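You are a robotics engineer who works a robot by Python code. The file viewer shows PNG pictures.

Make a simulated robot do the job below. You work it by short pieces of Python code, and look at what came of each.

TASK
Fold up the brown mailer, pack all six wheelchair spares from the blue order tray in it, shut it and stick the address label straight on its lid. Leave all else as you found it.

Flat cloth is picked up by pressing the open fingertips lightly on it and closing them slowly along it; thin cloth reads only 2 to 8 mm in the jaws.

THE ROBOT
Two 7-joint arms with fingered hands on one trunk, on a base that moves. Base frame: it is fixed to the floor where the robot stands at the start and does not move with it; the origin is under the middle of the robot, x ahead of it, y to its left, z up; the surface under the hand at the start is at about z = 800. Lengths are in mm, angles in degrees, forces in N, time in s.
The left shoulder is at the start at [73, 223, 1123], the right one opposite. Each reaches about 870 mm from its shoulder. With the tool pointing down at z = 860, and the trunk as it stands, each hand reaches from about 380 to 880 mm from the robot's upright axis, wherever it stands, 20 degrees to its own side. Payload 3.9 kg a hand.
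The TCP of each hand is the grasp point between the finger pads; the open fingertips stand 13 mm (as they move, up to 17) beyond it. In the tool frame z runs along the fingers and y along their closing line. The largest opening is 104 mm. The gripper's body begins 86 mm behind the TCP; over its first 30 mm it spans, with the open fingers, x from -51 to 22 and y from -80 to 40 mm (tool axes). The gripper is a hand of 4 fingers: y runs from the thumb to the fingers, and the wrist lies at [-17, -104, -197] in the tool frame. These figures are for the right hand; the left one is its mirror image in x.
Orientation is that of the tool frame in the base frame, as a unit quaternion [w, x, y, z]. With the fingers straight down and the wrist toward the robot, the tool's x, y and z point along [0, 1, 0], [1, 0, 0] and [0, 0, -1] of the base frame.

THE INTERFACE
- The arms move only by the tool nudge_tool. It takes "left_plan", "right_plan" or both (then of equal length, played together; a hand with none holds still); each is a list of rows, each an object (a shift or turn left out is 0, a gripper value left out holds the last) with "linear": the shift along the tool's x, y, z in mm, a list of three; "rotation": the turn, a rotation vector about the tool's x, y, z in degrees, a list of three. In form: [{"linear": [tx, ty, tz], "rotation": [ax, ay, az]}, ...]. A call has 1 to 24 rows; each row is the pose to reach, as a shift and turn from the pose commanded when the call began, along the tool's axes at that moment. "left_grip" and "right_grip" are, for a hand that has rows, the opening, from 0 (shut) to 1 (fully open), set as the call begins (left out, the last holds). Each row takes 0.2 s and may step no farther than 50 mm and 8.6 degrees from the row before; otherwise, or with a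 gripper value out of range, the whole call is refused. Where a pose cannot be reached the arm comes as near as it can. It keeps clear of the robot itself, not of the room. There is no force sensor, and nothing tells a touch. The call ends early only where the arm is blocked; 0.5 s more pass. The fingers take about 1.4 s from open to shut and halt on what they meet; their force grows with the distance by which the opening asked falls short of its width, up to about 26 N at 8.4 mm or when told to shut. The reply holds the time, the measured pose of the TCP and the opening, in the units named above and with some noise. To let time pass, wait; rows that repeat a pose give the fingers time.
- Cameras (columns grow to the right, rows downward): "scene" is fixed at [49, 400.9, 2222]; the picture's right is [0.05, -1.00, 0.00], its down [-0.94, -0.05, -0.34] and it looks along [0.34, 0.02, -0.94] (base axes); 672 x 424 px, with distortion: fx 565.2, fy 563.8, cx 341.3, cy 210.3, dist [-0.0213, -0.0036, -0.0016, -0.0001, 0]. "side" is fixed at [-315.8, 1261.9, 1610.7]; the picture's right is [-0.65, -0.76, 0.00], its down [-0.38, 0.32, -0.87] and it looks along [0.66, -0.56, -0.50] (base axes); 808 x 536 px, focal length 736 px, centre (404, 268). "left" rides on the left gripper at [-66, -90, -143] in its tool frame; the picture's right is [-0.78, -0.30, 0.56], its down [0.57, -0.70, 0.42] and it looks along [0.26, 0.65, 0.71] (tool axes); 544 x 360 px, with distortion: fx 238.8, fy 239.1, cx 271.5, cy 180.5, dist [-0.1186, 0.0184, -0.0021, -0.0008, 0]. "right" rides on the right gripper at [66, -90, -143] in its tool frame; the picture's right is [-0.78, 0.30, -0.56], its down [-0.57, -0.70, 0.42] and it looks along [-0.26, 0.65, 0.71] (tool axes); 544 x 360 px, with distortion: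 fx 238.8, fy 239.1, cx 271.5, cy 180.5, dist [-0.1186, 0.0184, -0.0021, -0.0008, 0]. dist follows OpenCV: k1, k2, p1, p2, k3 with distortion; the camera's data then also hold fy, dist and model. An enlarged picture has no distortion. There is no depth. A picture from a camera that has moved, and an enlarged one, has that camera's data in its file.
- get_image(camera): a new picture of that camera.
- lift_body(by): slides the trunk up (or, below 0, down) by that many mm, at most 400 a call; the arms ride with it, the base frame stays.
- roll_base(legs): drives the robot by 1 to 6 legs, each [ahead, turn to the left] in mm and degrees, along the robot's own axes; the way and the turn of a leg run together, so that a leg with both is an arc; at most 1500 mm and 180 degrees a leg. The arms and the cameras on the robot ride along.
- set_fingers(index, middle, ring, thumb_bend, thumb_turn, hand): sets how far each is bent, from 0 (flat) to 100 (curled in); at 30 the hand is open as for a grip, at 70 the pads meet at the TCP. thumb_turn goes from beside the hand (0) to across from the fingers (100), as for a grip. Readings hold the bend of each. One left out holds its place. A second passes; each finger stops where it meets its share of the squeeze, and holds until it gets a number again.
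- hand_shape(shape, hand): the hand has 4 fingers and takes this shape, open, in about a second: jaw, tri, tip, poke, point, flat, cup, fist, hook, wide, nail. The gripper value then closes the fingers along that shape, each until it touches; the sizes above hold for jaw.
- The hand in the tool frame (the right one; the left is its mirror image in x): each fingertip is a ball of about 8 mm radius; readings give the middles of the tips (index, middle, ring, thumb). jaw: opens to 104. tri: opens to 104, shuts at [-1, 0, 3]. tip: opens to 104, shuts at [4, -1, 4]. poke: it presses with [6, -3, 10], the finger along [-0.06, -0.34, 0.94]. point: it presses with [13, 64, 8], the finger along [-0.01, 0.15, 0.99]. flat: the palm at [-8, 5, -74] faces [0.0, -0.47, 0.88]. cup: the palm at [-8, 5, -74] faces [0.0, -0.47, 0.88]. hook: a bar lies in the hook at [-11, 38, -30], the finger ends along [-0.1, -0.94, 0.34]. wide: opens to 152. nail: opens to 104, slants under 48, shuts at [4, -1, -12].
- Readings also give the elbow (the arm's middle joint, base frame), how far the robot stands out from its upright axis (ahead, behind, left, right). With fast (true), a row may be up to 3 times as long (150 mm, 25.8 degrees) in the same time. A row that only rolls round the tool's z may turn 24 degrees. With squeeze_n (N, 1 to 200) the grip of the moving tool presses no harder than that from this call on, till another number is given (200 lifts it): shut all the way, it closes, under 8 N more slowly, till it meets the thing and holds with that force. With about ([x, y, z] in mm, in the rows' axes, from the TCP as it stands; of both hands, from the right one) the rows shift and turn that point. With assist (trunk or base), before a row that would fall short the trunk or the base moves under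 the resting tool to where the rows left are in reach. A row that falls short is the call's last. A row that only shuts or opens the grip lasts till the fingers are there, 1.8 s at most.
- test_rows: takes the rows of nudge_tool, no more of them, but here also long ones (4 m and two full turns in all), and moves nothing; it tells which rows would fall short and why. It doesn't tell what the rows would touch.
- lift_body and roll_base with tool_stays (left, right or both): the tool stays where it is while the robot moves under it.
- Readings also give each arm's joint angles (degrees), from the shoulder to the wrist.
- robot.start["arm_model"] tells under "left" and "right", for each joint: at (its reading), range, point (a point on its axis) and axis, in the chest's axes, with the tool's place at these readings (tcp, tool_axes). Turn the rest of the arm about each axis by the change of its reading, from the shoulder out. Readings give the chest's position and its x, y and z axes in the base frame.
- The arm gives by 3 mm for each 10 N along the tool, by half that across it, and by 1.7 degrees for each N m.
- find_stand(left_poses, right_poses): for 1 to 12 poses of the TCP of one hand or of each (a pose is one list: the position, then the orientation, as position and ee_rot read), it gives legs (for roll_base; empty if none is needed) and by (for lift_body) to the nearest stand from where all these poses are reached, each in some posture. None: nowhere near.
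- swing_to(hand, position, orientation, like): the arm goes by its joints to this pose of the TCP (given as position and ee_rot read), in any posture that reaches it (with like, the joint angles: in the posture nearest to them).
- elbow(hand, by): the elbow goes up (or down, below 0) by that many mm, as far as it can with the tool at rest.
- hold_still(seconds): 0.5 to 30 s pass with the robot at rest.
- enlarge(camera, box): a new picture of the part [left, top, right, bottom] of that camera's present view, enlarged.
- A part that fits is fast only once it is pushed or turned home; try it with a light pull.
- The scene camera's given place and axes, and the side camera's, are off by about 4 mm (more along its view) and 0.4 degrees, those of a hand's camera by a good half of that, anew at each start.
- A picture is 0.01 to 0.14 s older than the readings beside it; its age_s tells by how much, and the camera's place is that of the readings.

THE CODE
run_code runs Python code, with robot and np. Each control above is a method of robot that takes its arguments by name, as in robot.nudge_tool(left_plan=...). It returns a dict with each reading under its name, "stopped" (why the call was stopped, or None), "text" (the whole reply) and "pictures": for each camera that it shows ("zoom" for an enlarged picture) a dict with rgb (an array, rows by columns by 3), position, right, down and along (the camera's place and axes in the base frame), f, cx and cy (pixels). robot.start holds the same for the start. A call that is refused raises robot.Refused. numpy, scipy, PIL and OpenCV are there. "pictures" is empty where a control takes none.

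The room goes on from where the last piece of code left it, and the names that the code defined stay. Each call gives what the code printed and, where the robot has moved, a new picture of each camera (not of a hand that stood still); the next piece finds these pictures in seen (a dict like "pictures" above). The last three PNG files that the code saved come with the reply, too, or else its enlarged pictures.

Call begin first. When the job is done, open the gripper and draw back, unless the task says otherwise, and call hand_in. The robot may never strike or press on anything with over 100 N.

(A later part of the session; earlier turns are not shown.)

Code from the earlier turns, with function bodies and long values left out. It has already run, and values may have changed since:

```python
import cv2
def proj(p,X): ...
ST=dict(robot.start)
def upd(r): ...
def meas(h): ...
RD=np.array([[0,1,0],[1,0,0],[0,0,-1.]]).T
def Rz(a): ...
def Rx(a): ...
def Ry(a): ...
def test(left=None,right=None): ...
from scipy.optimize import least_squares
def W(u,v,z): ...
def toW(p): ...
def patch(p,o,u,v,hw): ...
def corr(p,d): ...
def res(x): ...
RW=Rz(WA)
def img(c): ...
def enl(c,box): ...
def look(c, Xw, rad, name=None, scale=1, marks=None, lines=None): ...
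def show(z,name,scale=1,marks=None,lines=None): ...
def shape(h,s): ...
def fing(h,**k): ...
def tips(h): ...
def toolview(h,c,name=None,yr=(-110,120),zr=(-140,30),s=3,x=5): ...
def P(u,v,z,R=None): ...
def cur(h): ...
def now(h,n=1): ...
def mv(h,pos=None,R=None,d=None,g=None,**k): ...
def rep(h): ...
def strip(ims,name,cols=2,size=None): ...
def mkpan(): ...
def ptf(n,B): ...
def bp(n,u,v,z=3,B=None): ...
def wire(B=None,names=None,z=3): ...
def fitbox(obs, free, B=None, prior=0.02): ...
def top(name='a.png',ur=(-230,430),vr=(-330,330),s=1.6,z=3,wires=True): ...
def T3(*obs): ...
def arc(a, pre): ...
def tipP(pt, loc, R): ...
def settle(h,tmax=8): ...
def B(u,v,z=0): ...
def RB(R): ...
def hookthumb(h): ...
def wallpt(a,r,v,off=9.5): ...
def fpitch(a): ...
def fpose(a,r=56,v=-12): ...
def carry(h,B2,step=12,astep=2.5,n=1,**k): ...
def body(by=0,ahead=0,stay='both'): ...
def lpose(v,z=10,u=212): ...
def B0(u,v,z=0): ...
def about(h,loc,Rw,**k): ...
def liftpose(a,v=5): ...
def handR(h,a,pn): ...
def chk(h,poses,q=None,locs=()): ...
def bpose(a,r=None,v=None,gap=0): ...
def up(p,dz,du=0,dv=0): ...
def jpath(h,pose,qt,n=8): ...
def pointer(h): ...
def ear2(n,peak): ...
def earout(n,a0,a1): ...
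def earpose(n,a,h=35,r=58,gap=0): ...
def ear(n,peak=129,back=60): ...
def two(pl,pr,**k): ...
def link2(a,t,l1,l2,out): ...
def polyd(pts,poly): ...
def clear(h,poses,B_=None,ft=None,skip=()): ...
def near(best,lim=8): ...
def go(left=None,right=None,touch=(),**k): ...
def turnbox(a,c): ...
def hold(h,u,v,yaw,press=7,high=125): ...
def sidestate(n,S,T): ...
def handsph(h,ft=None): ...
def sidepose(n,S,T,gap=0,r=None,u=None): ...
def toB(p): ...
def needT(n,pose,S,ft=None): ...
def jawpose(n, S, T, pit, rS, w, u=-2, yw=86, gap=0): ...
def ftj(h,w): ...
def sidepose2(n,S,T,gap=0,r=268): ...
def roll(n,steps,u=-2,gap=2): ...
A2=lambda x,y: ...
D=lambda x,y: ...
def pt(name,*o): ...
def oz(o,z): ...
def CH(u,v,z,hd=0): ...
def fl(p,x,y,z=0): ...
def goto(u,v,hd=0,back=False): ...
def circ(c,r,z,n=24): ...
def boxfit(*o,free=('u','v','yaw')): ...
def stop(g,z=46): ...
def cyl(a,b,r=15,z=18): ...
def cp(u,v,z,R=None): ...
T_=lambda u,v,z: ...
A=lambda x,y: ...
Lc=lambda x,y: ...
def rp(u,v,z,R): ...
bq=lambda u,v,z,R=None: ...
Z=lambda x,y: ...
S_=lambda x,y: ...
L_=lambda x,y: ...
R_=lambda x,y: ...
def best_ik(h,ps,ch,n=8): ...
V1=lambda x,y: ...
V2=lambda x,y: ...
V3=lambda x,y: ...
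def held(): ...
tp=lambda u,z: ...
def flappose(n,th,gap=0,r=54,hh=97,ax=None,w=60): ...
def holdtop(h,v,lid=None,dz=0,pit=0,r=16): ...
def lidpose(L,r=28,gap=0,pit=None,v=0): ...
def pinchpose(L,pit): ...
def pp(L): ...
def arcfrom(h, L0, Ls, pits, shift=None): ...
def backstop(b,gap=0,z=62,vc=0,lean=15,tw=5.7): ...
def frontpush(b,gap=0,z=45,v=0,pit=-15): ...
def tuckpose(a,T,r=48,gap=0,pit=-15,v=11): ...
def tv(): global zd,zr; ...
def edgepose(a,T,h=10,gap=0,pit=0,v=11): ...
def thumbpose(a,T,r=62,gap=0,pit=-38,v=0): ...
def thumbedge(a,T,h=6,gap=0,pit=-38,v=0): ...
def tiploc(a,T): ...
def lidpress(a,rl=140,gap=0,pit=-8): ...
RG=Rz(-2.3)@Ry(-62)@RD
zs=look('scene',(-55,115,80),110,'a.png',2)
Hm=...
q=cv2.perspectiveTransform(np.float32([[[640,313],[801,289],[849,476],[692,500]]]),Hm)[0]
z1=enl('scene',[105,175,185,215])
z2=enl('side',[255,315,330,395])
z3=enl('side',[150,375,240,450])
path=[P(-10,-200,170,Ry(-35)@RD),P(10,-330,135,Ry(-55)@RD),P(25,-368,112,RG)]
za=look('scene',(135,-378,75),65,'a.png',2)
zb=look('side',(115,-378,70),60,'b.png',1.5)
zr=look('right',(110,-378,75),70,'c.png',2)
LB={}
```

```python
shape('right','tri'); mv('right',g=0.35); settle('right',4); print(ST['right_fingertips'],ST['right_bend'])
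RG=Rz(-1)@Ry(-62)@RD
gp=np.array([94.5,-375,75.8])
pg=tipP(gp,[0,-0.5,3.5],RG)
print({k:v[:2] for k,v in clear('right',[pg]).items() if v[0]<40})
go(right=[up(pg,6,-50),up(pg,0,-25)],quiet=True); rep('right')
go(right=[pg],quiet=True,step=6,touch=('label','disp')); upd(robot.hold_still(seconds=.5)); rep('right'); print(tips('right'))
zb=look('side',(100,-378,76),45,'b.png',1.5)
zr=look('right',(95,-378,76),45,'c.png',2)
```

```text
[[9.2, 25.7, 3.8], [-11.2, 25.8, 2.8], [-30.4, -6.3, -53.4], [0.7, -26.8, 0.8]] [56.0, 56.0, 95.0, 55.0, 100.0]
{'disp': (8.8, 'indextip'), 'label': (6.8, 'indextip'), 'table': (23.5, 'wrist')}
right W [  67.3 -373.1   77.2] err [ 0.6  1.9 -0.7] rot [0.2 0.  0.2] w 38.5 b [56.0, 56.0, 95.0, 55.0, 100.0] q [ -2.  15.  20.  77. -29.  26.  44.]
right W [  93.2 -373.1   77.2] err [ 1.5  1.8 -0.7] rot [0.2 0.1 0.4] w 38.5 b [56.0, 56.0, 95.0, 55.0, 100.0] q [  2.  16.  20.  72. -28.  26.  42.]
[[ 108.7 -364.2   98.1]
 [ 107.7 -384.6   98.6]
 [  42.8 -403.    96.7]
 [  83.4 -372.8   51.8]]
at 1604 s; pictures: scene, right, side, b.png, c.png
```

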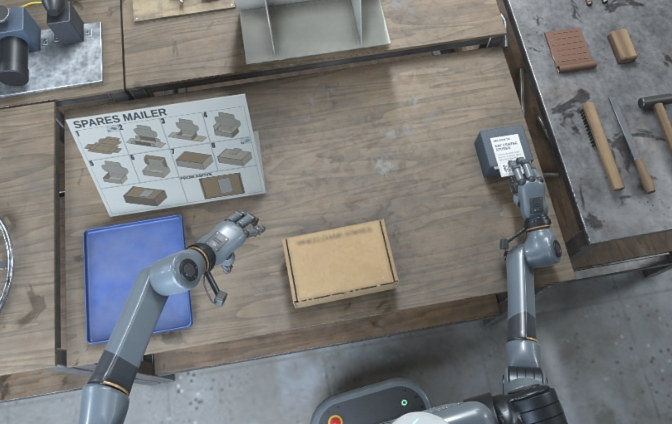

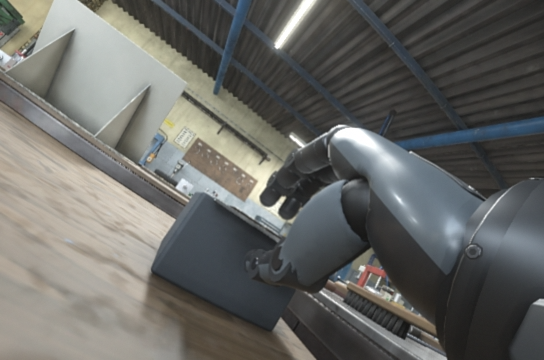

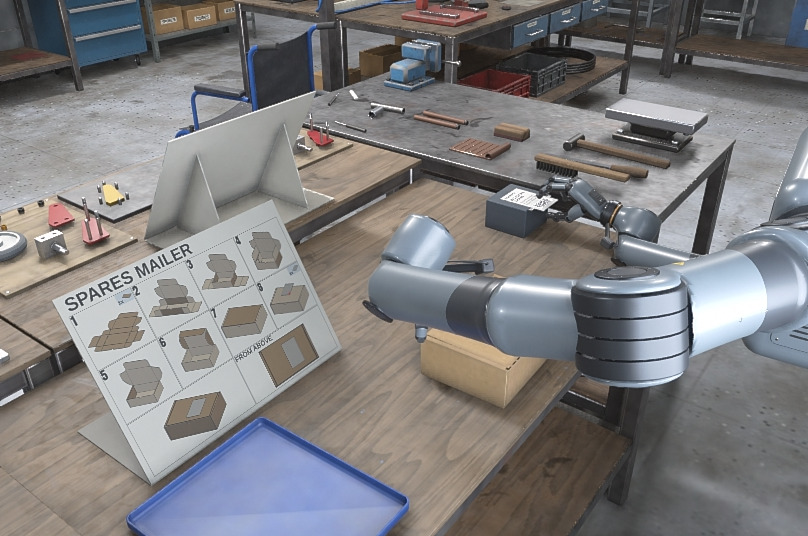

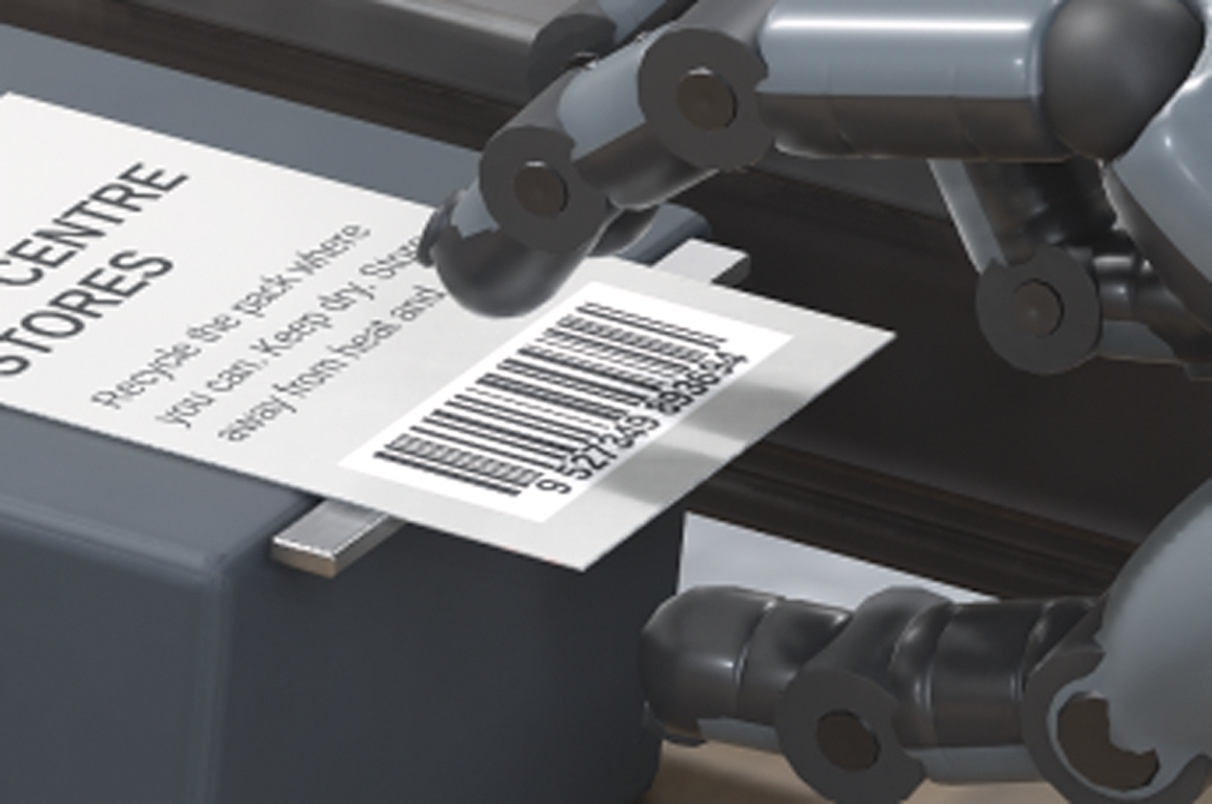

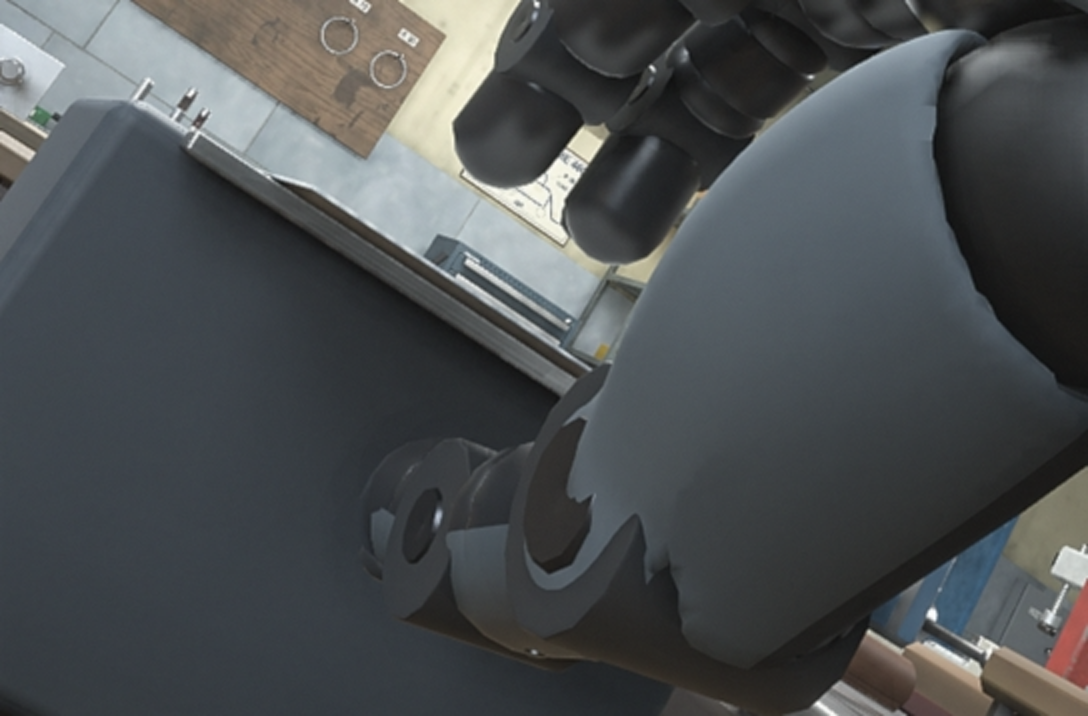

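```python
mv('right',d=[0,-2,0.8],g=0.1,touch='all',squeeze_n=14); settle('right',3); print(tips('right'))
zb=look('side',(110,-378,76),50,'a.png',1.5)
mv('right',g=0,touch='all',squeeze_n=14); settle('right',3); rep('right'); print(tips('right'),ST['right_fingertips'])
zb=look('side',(120,-378,76),60,'b.png',1.5)
zr=look('right',(95,-378,76),45,'c.png',2)
```

```text
[[ 102.6 -367.7   87.4]
 [ 101.6 -387.3   86.3]
 [  41.7 -406.2   96.9]
 [  88.7 -375.6   63.5]]
right W [  93.1 -375.    78.8] err [1.5 2.  0.1] rot [ 0.1 -0.4  0.1] w 0.1 b [70.0, 70.0, 100.0, 70.0, 100.0] q [  2.  16.  20.  72. -28.  26.  42.]
[[  98.9 -368.1   83.9]
 [ 100.7 -386.    83.4]
 [  34.1 -404.3  104.1]
 [  92.7 -375.1   71.6]] [[7.0, 7.1, 2.7], [-10.9, 7.7, 4.7], [-30.2, -4.7, -63.7], [-0.2, -6.6, 3.0]]
at 1611 s; pictures: scene, right, side, a.png, b.png, c.png
```

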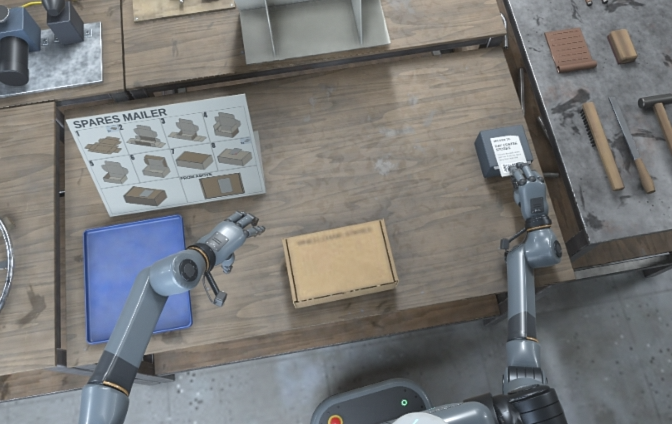

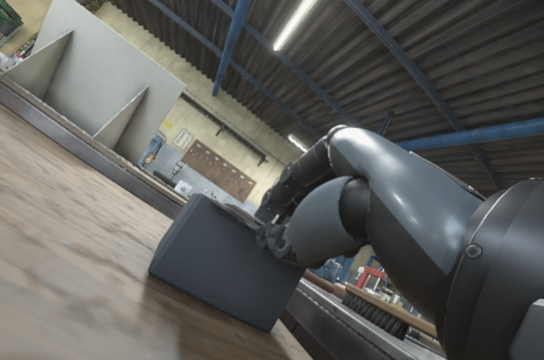

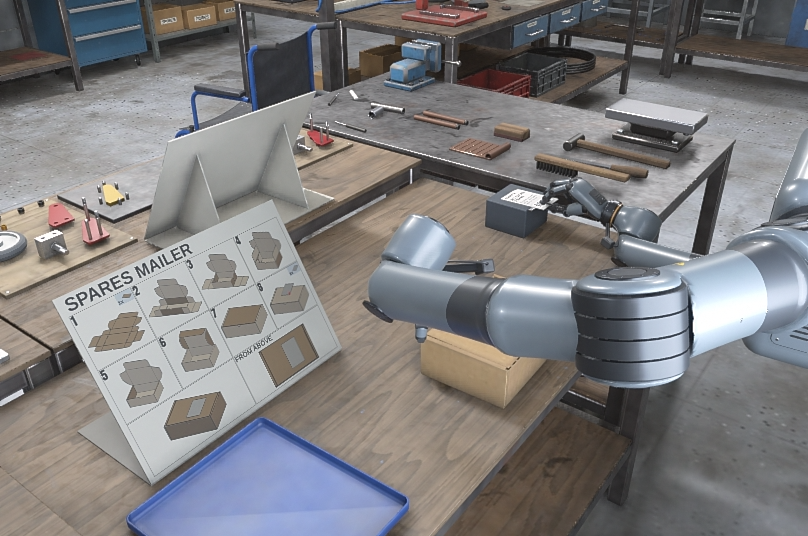

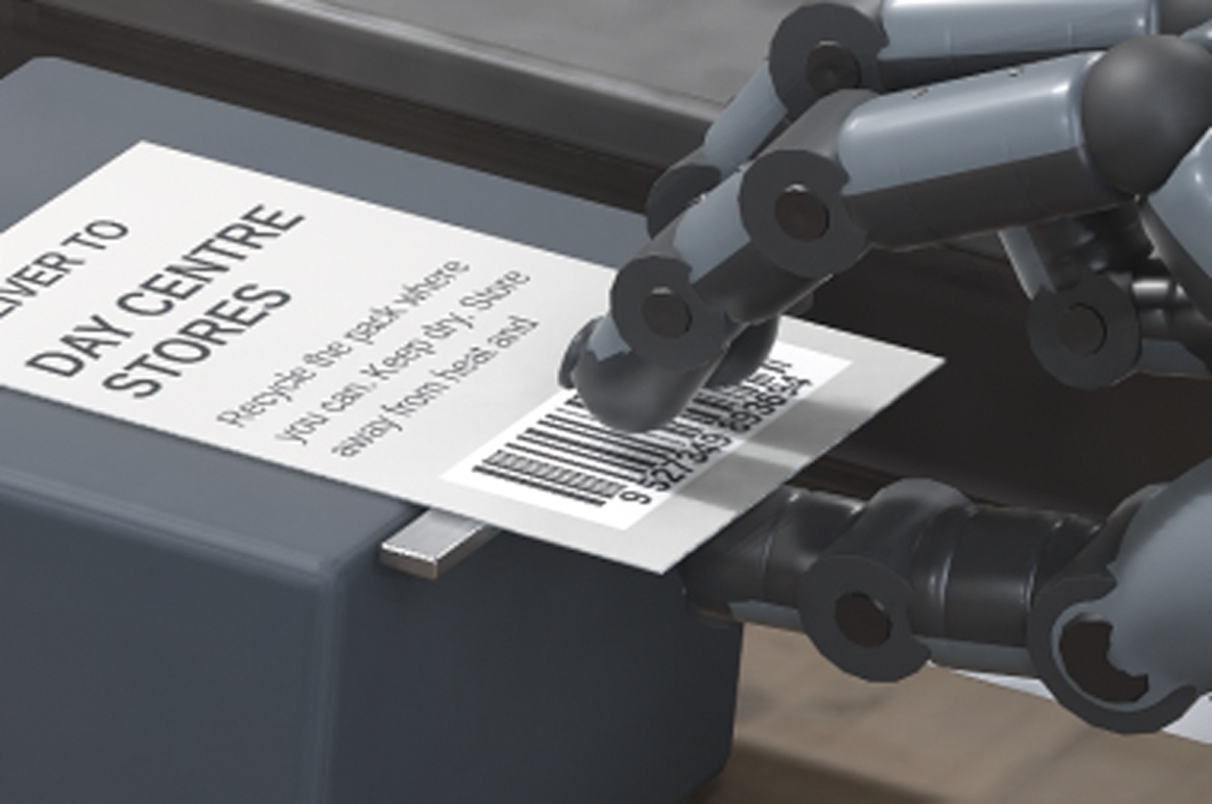

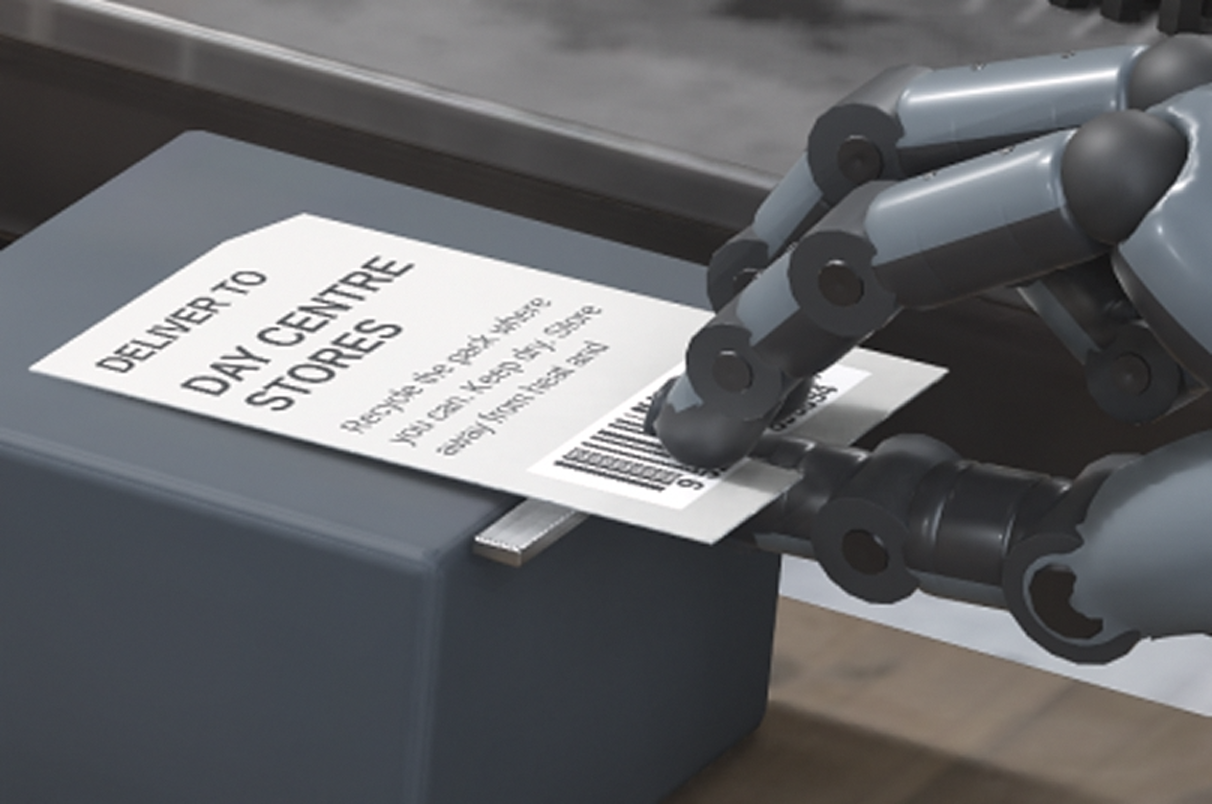

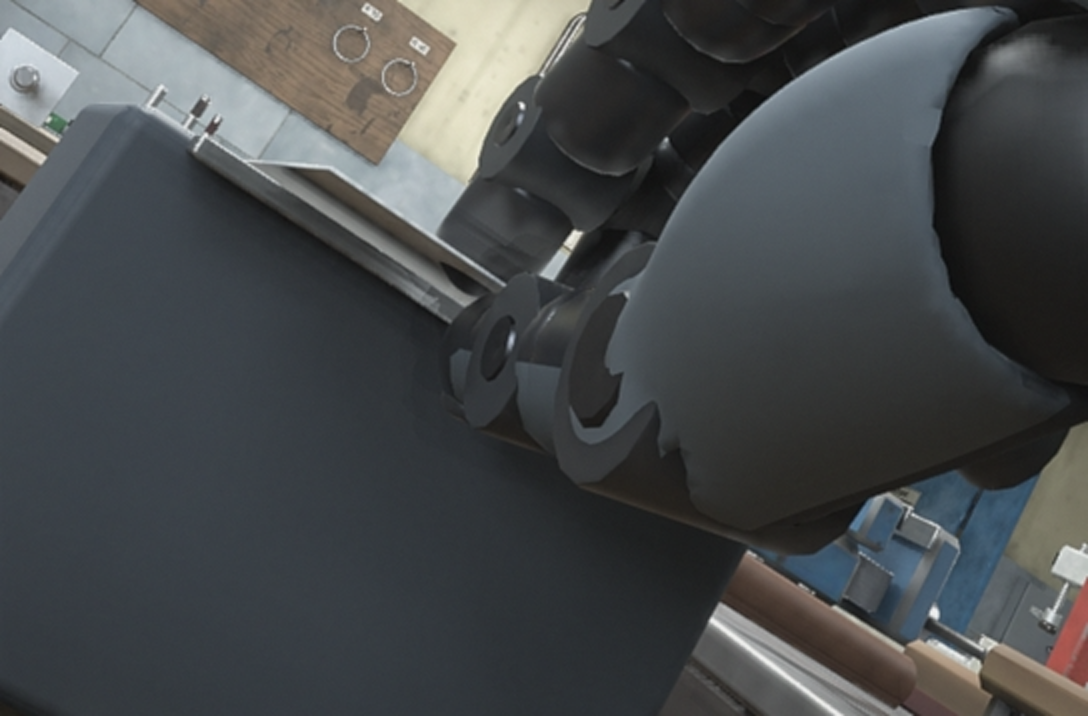

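```python
mv('right',d=[0,0,20],touch='all',step=5); rep('right'); print(ST['right_fingertips'])
za=look('scene',(135,-378,85),65,'a.png',2)
zb=look('side',(125,-378,85),65,'b.png',1.5)
zr=look('right',(115,-378,90),55,'c.png',2)
```

```text
right W [  93.4 -375.6   96.6] err [ 1.7  1.3 -2.1] rot [0.3 0.2 0.3] w 0.0 b [70.0, 70.0, 100.0, 70.0, 100.0] q [  1.  17.  19.  75. -29.  23.  45.]
[[7.0, 7.1, 2.7], [-11.2, 6.6, 3.0], [-30.2, -4.7, -63.7], [0.0, -6.5, 1.7]]
at 1612 s; pictures: scene, right, side, a.png, b.png, c.png
```

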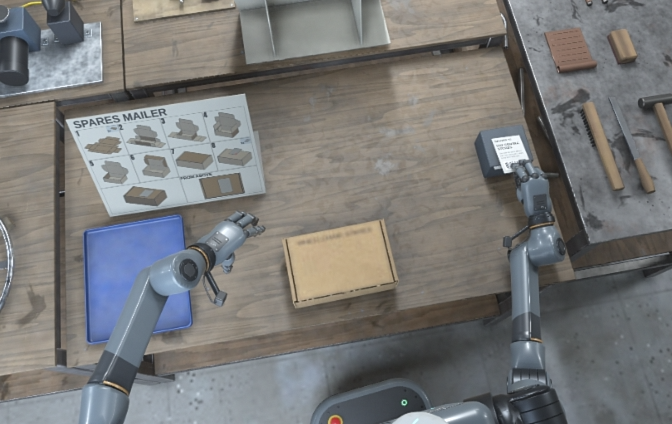

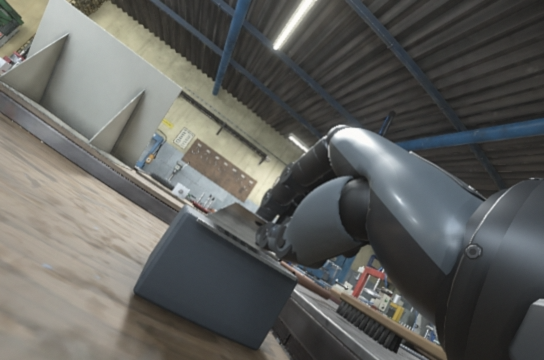

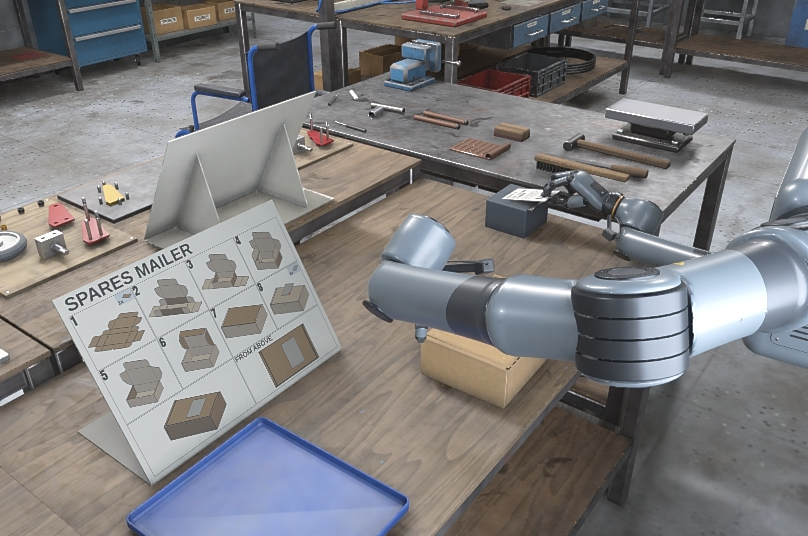

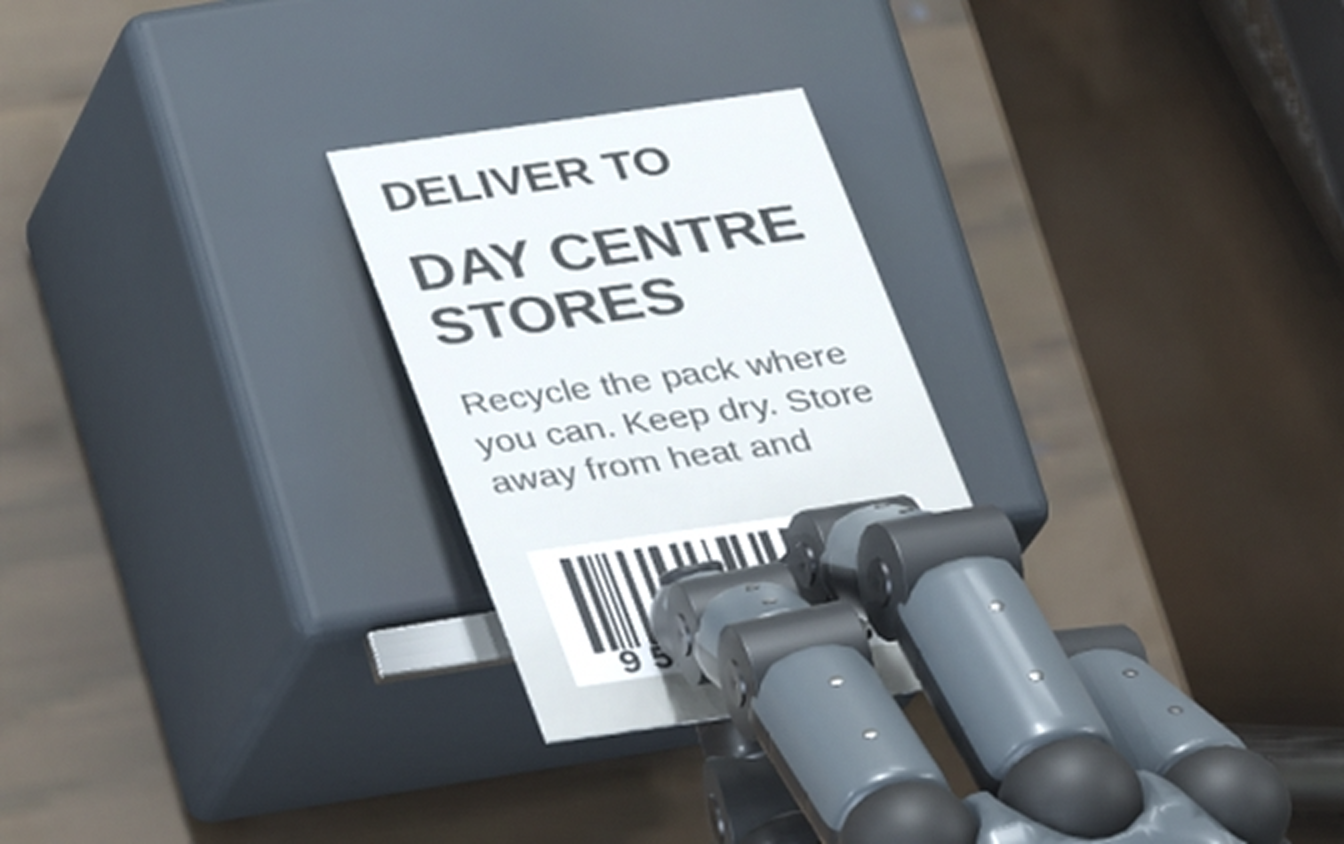

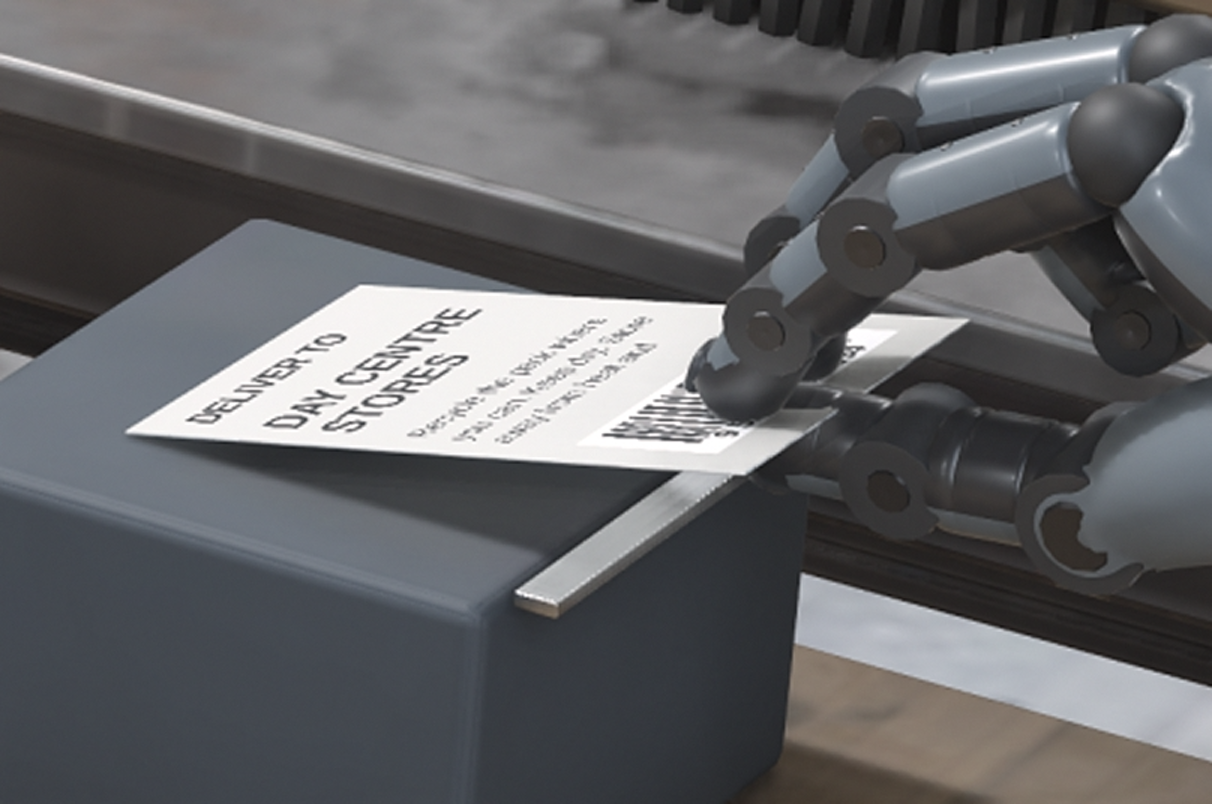

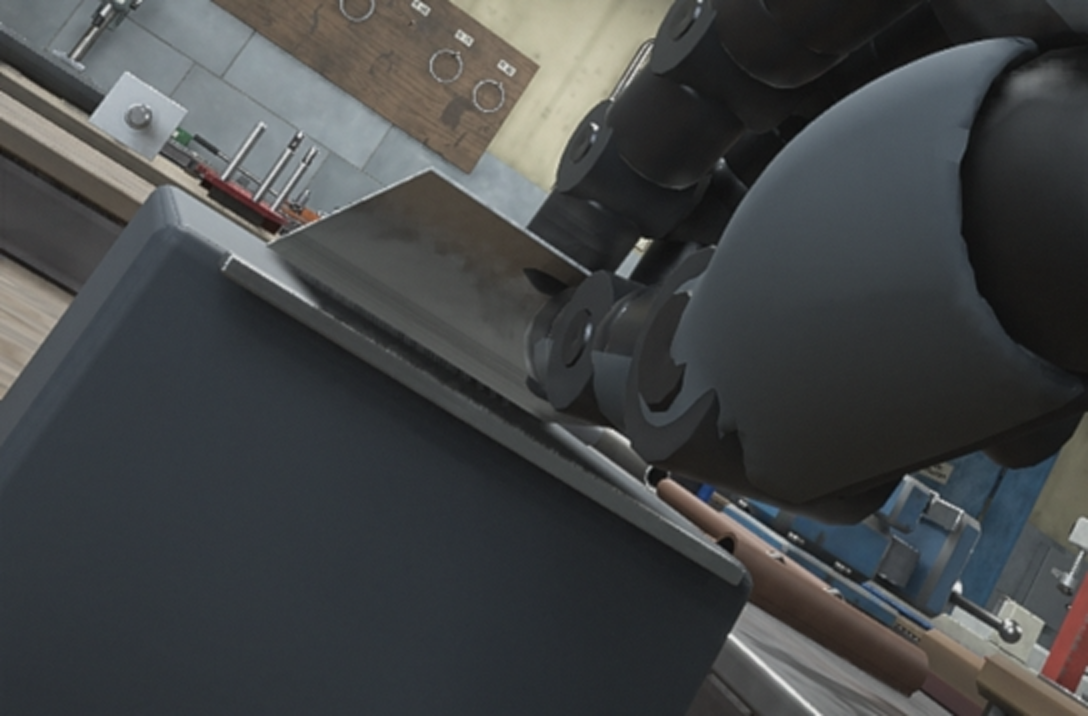

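```python
mv('right',d=[0,0,25],touch='all',step=6); mv('right',d=[0,0,45],touch='all',step=8); rep('right'); print(ST['right_fingertips'])
za=look('scene',(135,-378,140),70,'a.png',2)
zb=look('side',(125,-378,140),70,'b.png',1.5)
zr=look('right',(125,-378,150),60,'c.png',2)
```

```text
right W [  92.5 -377.4  167.2] err [ 0.8 -0.4 -1.5] rot [0.3 0.2 0.3] w 0.0 b [70.0, 70.0, 100.0, 71.0, 100.0] q [ -2.  25.  16.  86. -29.  13.  54.]
[[7.2, 7.3, 3.7], [-11.2, 6.6, 3.0], [-29.8, -4.1, -63.8], [-0.1, -5.4, 2.0]]
at 1614 s; pictures: scene, right, side, a.png, b.png, c.png
```

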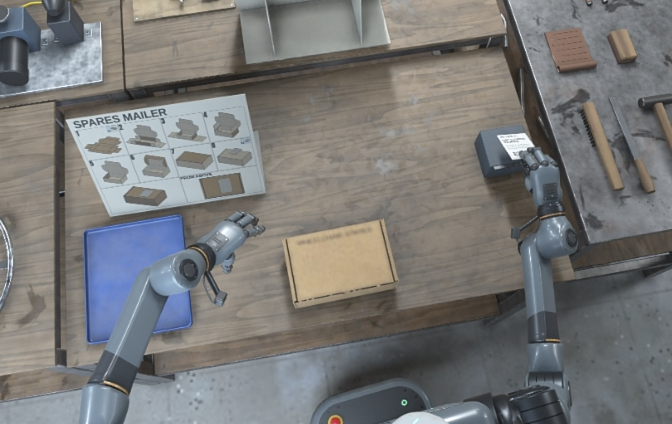

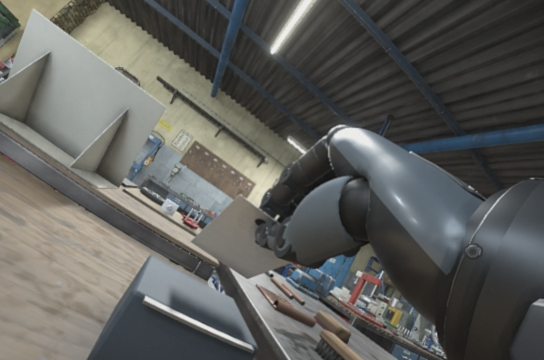

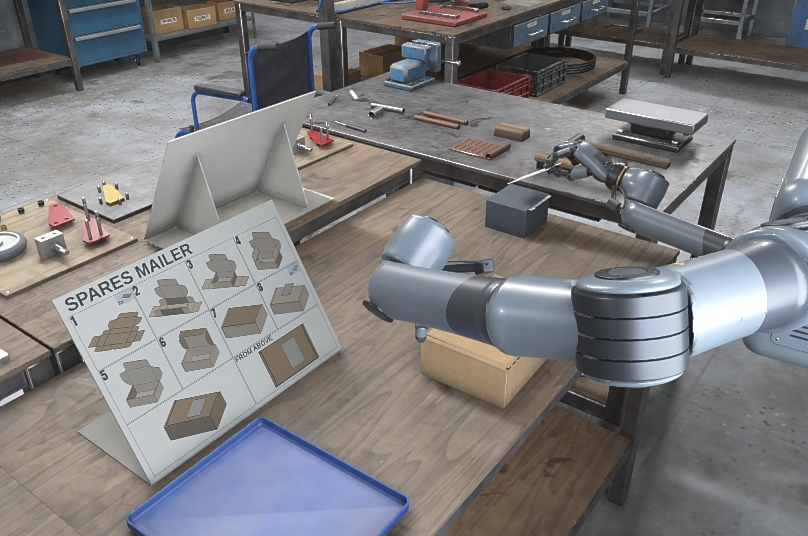

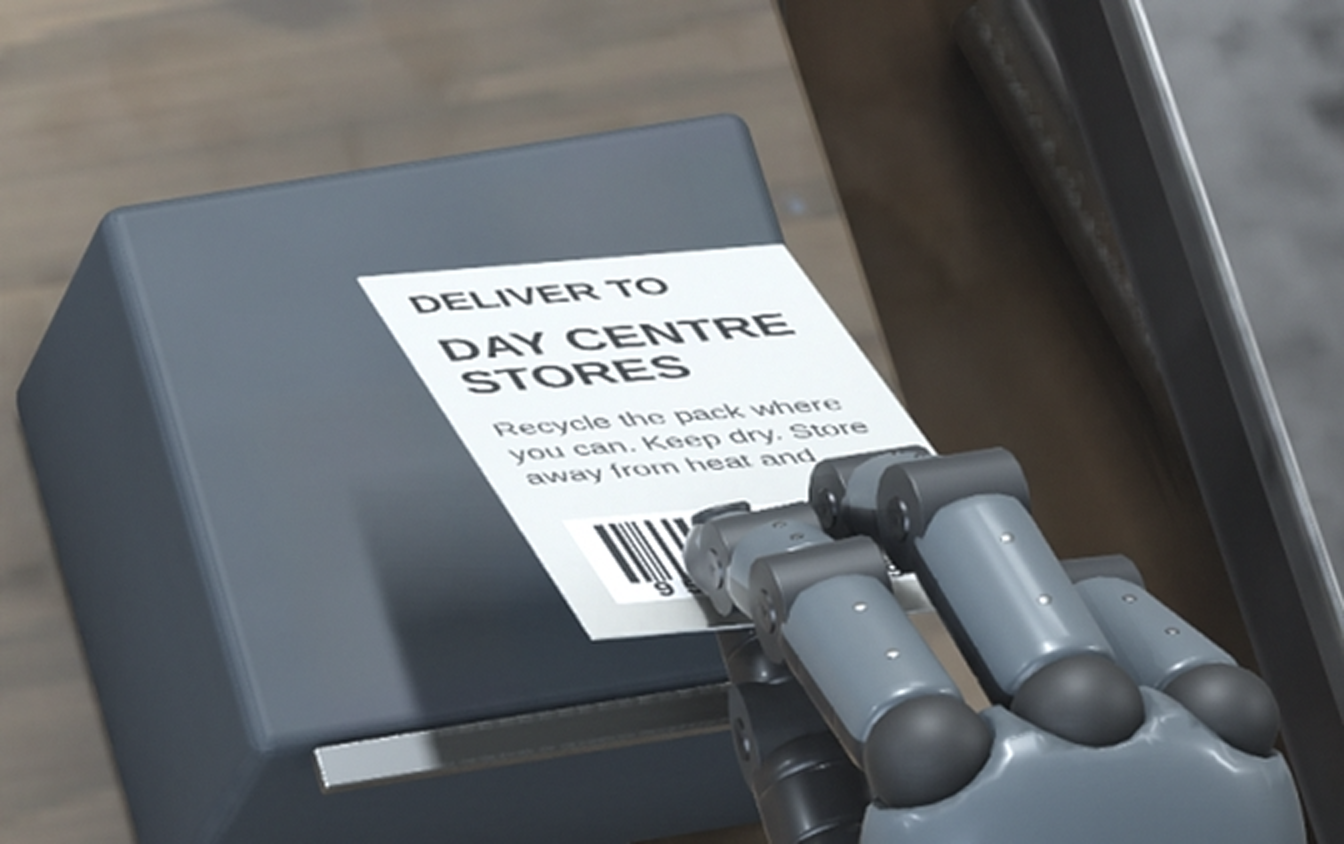

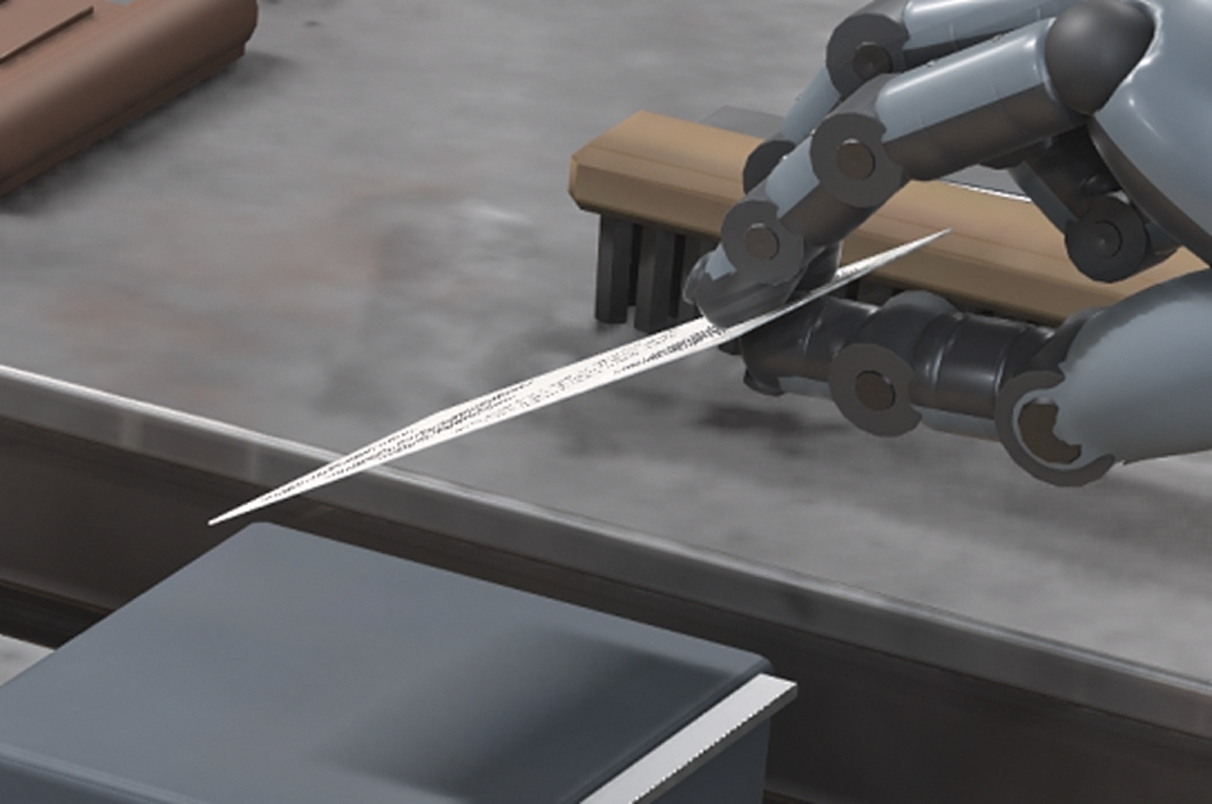

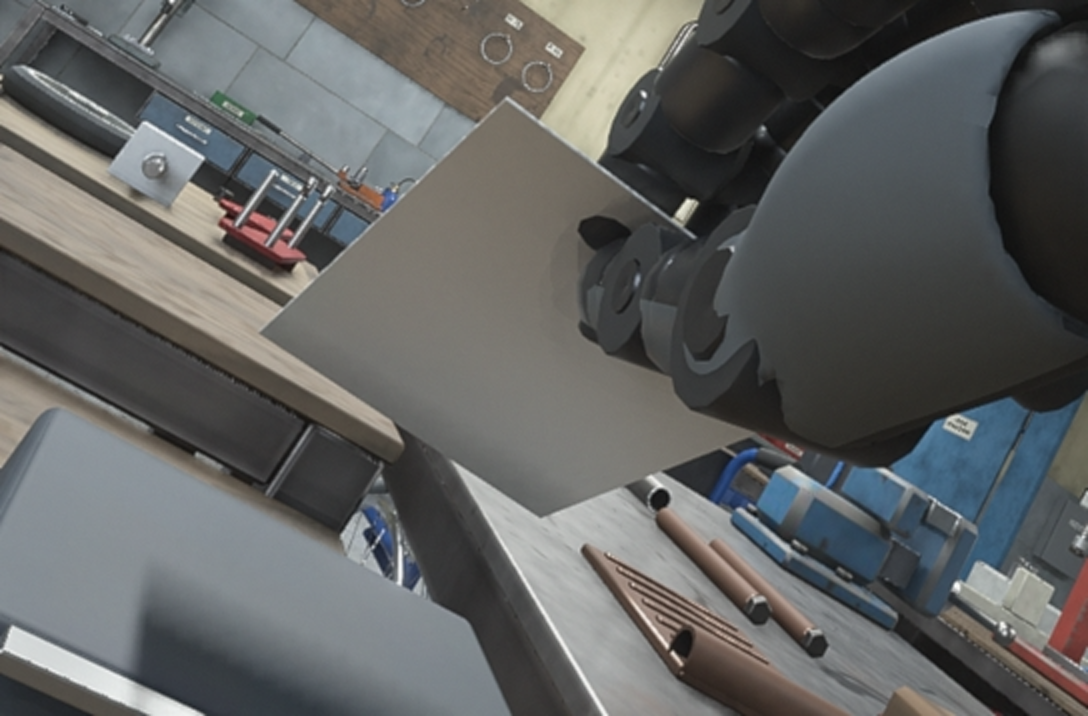

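```python
LC={'fl':[56.8,38,0],'fr':[56.8,-38,0],'nl':[-56.8,38,0],'nr':[-56.8,-38,0]}
def fitlab(obs,x0):
    def f(x):
        R=Rz(x[3])@Ry(x[4])@Rx(x[5]); r=[]
        for p,s,px,py,k in obs:
            X=W(*(x[:3]+R@np.array(LC[k],float))); r+=list((proj(p,X)[0]-[(px+.5)/s-.5,(py+.5)/s-.5])/p['f']*np.linalg.norm(X-p['position']))
        return np.array(r)
    so=least_squares(f,np.array(x0,float)); x=so.x; R=Rz(x[3])@Ry(x[4])@Rx(x[5])
    p,Rm=meas('right'); Rm=RW.T@Rm; p=toW(p)
    loc=(Rm.T@(x[:3]-p),Rm.T@R)
    print('label',x.round(1),'res',so.fun.round(1)); print(' in tool',{k:(loc[0]+loc[1]@np.array(v,float)).round(1) for k,v in LC.items()})
    return x,loc
x,LOC=fitlab([(za,2,357,277,'fl'),(za,2,783,243,'fr'),(za,2,592,640,'nl'),(zb,1.5,209,523,'fl'),(zb,1.5,950,230,'nr'),(zr,2,506,98,'nl'),(zr,2,260,332,'fl'),(zr,2,543,517,'fr')],[135,-378,140,0,33,0])
RP=Rz(0.8)@Ry(-58)@RD
path=[P(40,-300,190,RG),P(0,-150,195,RP),P(-50,0,195,RP),P(-100,95,195,RP),P(-100,95,105,RP)]
print(test(right=path)['text'][:400]); chk('right',path)
```

```text
label [ 130.8 -378.3  144.5   -2.5   31.1    3.3] res [-1.1 -0.2 -1.  -0.5 -0.7 -0.2  0.1 -0.8  1.2 -0.6  0.3  0.4 -0.1  0.5  0.8  0.7]
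 in tool {'fl': array([ 35.7,  -2.2, 102.5]), 'fr': array([-40.1,  -7.4, 100. ]), 'nl': array([ 38.9,   3.6, -10.9]), 'nr': array([-36.8,  -1.6, -13.4])}
every row is in reach
right fingertips at the last pose, as now bent (base frame): [[377.0, 402.0, 909.0], [382.0, 384.0, 909.0], [326.0, 350.0, 935.0], [372.0, 393.0, 900.0]]
[-13.  18.  11. 107. -34.   4.  55.] e0/0 wr [-183. -313.  190.] el [-515. -243.  127.] cam [-127. -231.  178.] []
[-20.   8.  -7. 122. -46. -12.  51.] e0/0 wr [-222. -170.  211.] el [-553. -187.  120.] cam [-170.  -86.  194.] []
[-22.   6. -29. 121. -86. -27.  78.] e0/0 wr [-272.  -20.  211.] el [-569. -164.  121.] cam [-220.   64.  194.] []
[ -23.    2.  -45.  117. -100.  -38.   81.] e0/0 wr [-322.   75.  211.] el [-576. -136.  123.] cam [-270.  159.  194.] []
[ -18.   10.  -44.  105. -107.  -45.  102.] e0/0 wr [-322.   75.  121.] el [-553. -178.  118.] cam [-270.  159.  104.] []
at 1614 s; pictures: scene, side
```

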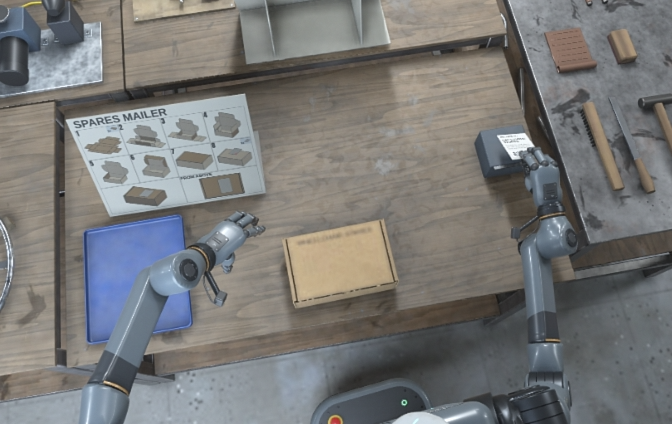

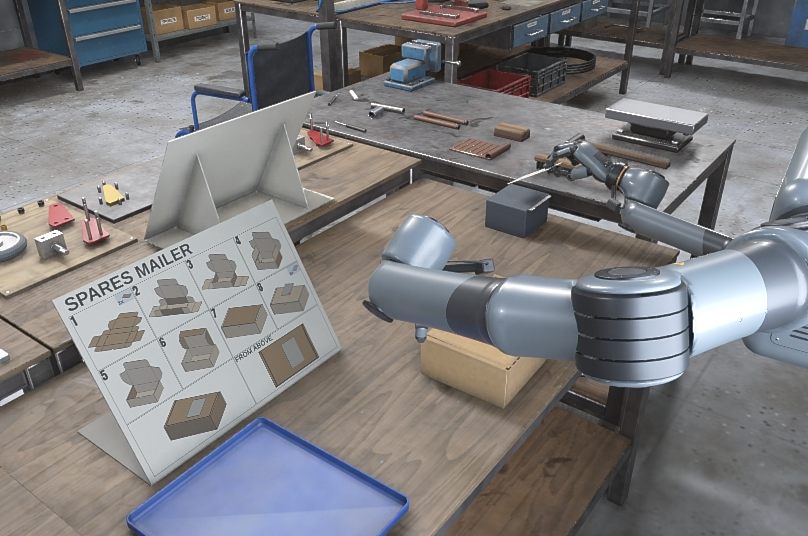

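```python
boxfit((zs,2,133,226,'SL',82,205,0),(zs,2,1081,41,'SR',82,-205,0),(zs,2,1226,630,'SR',-82,-205,0),(zs,2,241,833,'SL',-82,205,0))
zs_box=zs
go(right=path[:4],quiet=True,step=25,astep=4); upd(robot.hold_still(seconds=.5)); rep('right'); print(ST['right_fingertips'])
za=look('scene',(-60,95,150),80,'a.png',2)
zl=look('left',(-60,95,140),90,'b.png',2)
zr=look('right',(-65,95,175),60,'c.png',2)
```

```text
{'u': -56.9, 'v': 114.9, 'yaw': 0.8} res [ 1.1  0.4 -0.9  0.4 -1.1  0.1  0.9 -0.7]
right W [-102.4   93.4  195.4] err [-2.4 -1.6  0.4] rot [ 0.4 -0.2  0.4] w 0.0 b [71.0, 70.0, 100.0, 71.0, 100.0] q [-13.  12. -50. 118. -90. -51.  81.]
[[7.2, 7.3, 3.7], [-11.2, 6.6, 3.0], [-29.8, -4.1, -63.8], [-0.1, -5.4, 2.0]]
at 1620 s; pictures: scene, right, side, a.png, b.png, c.png
```

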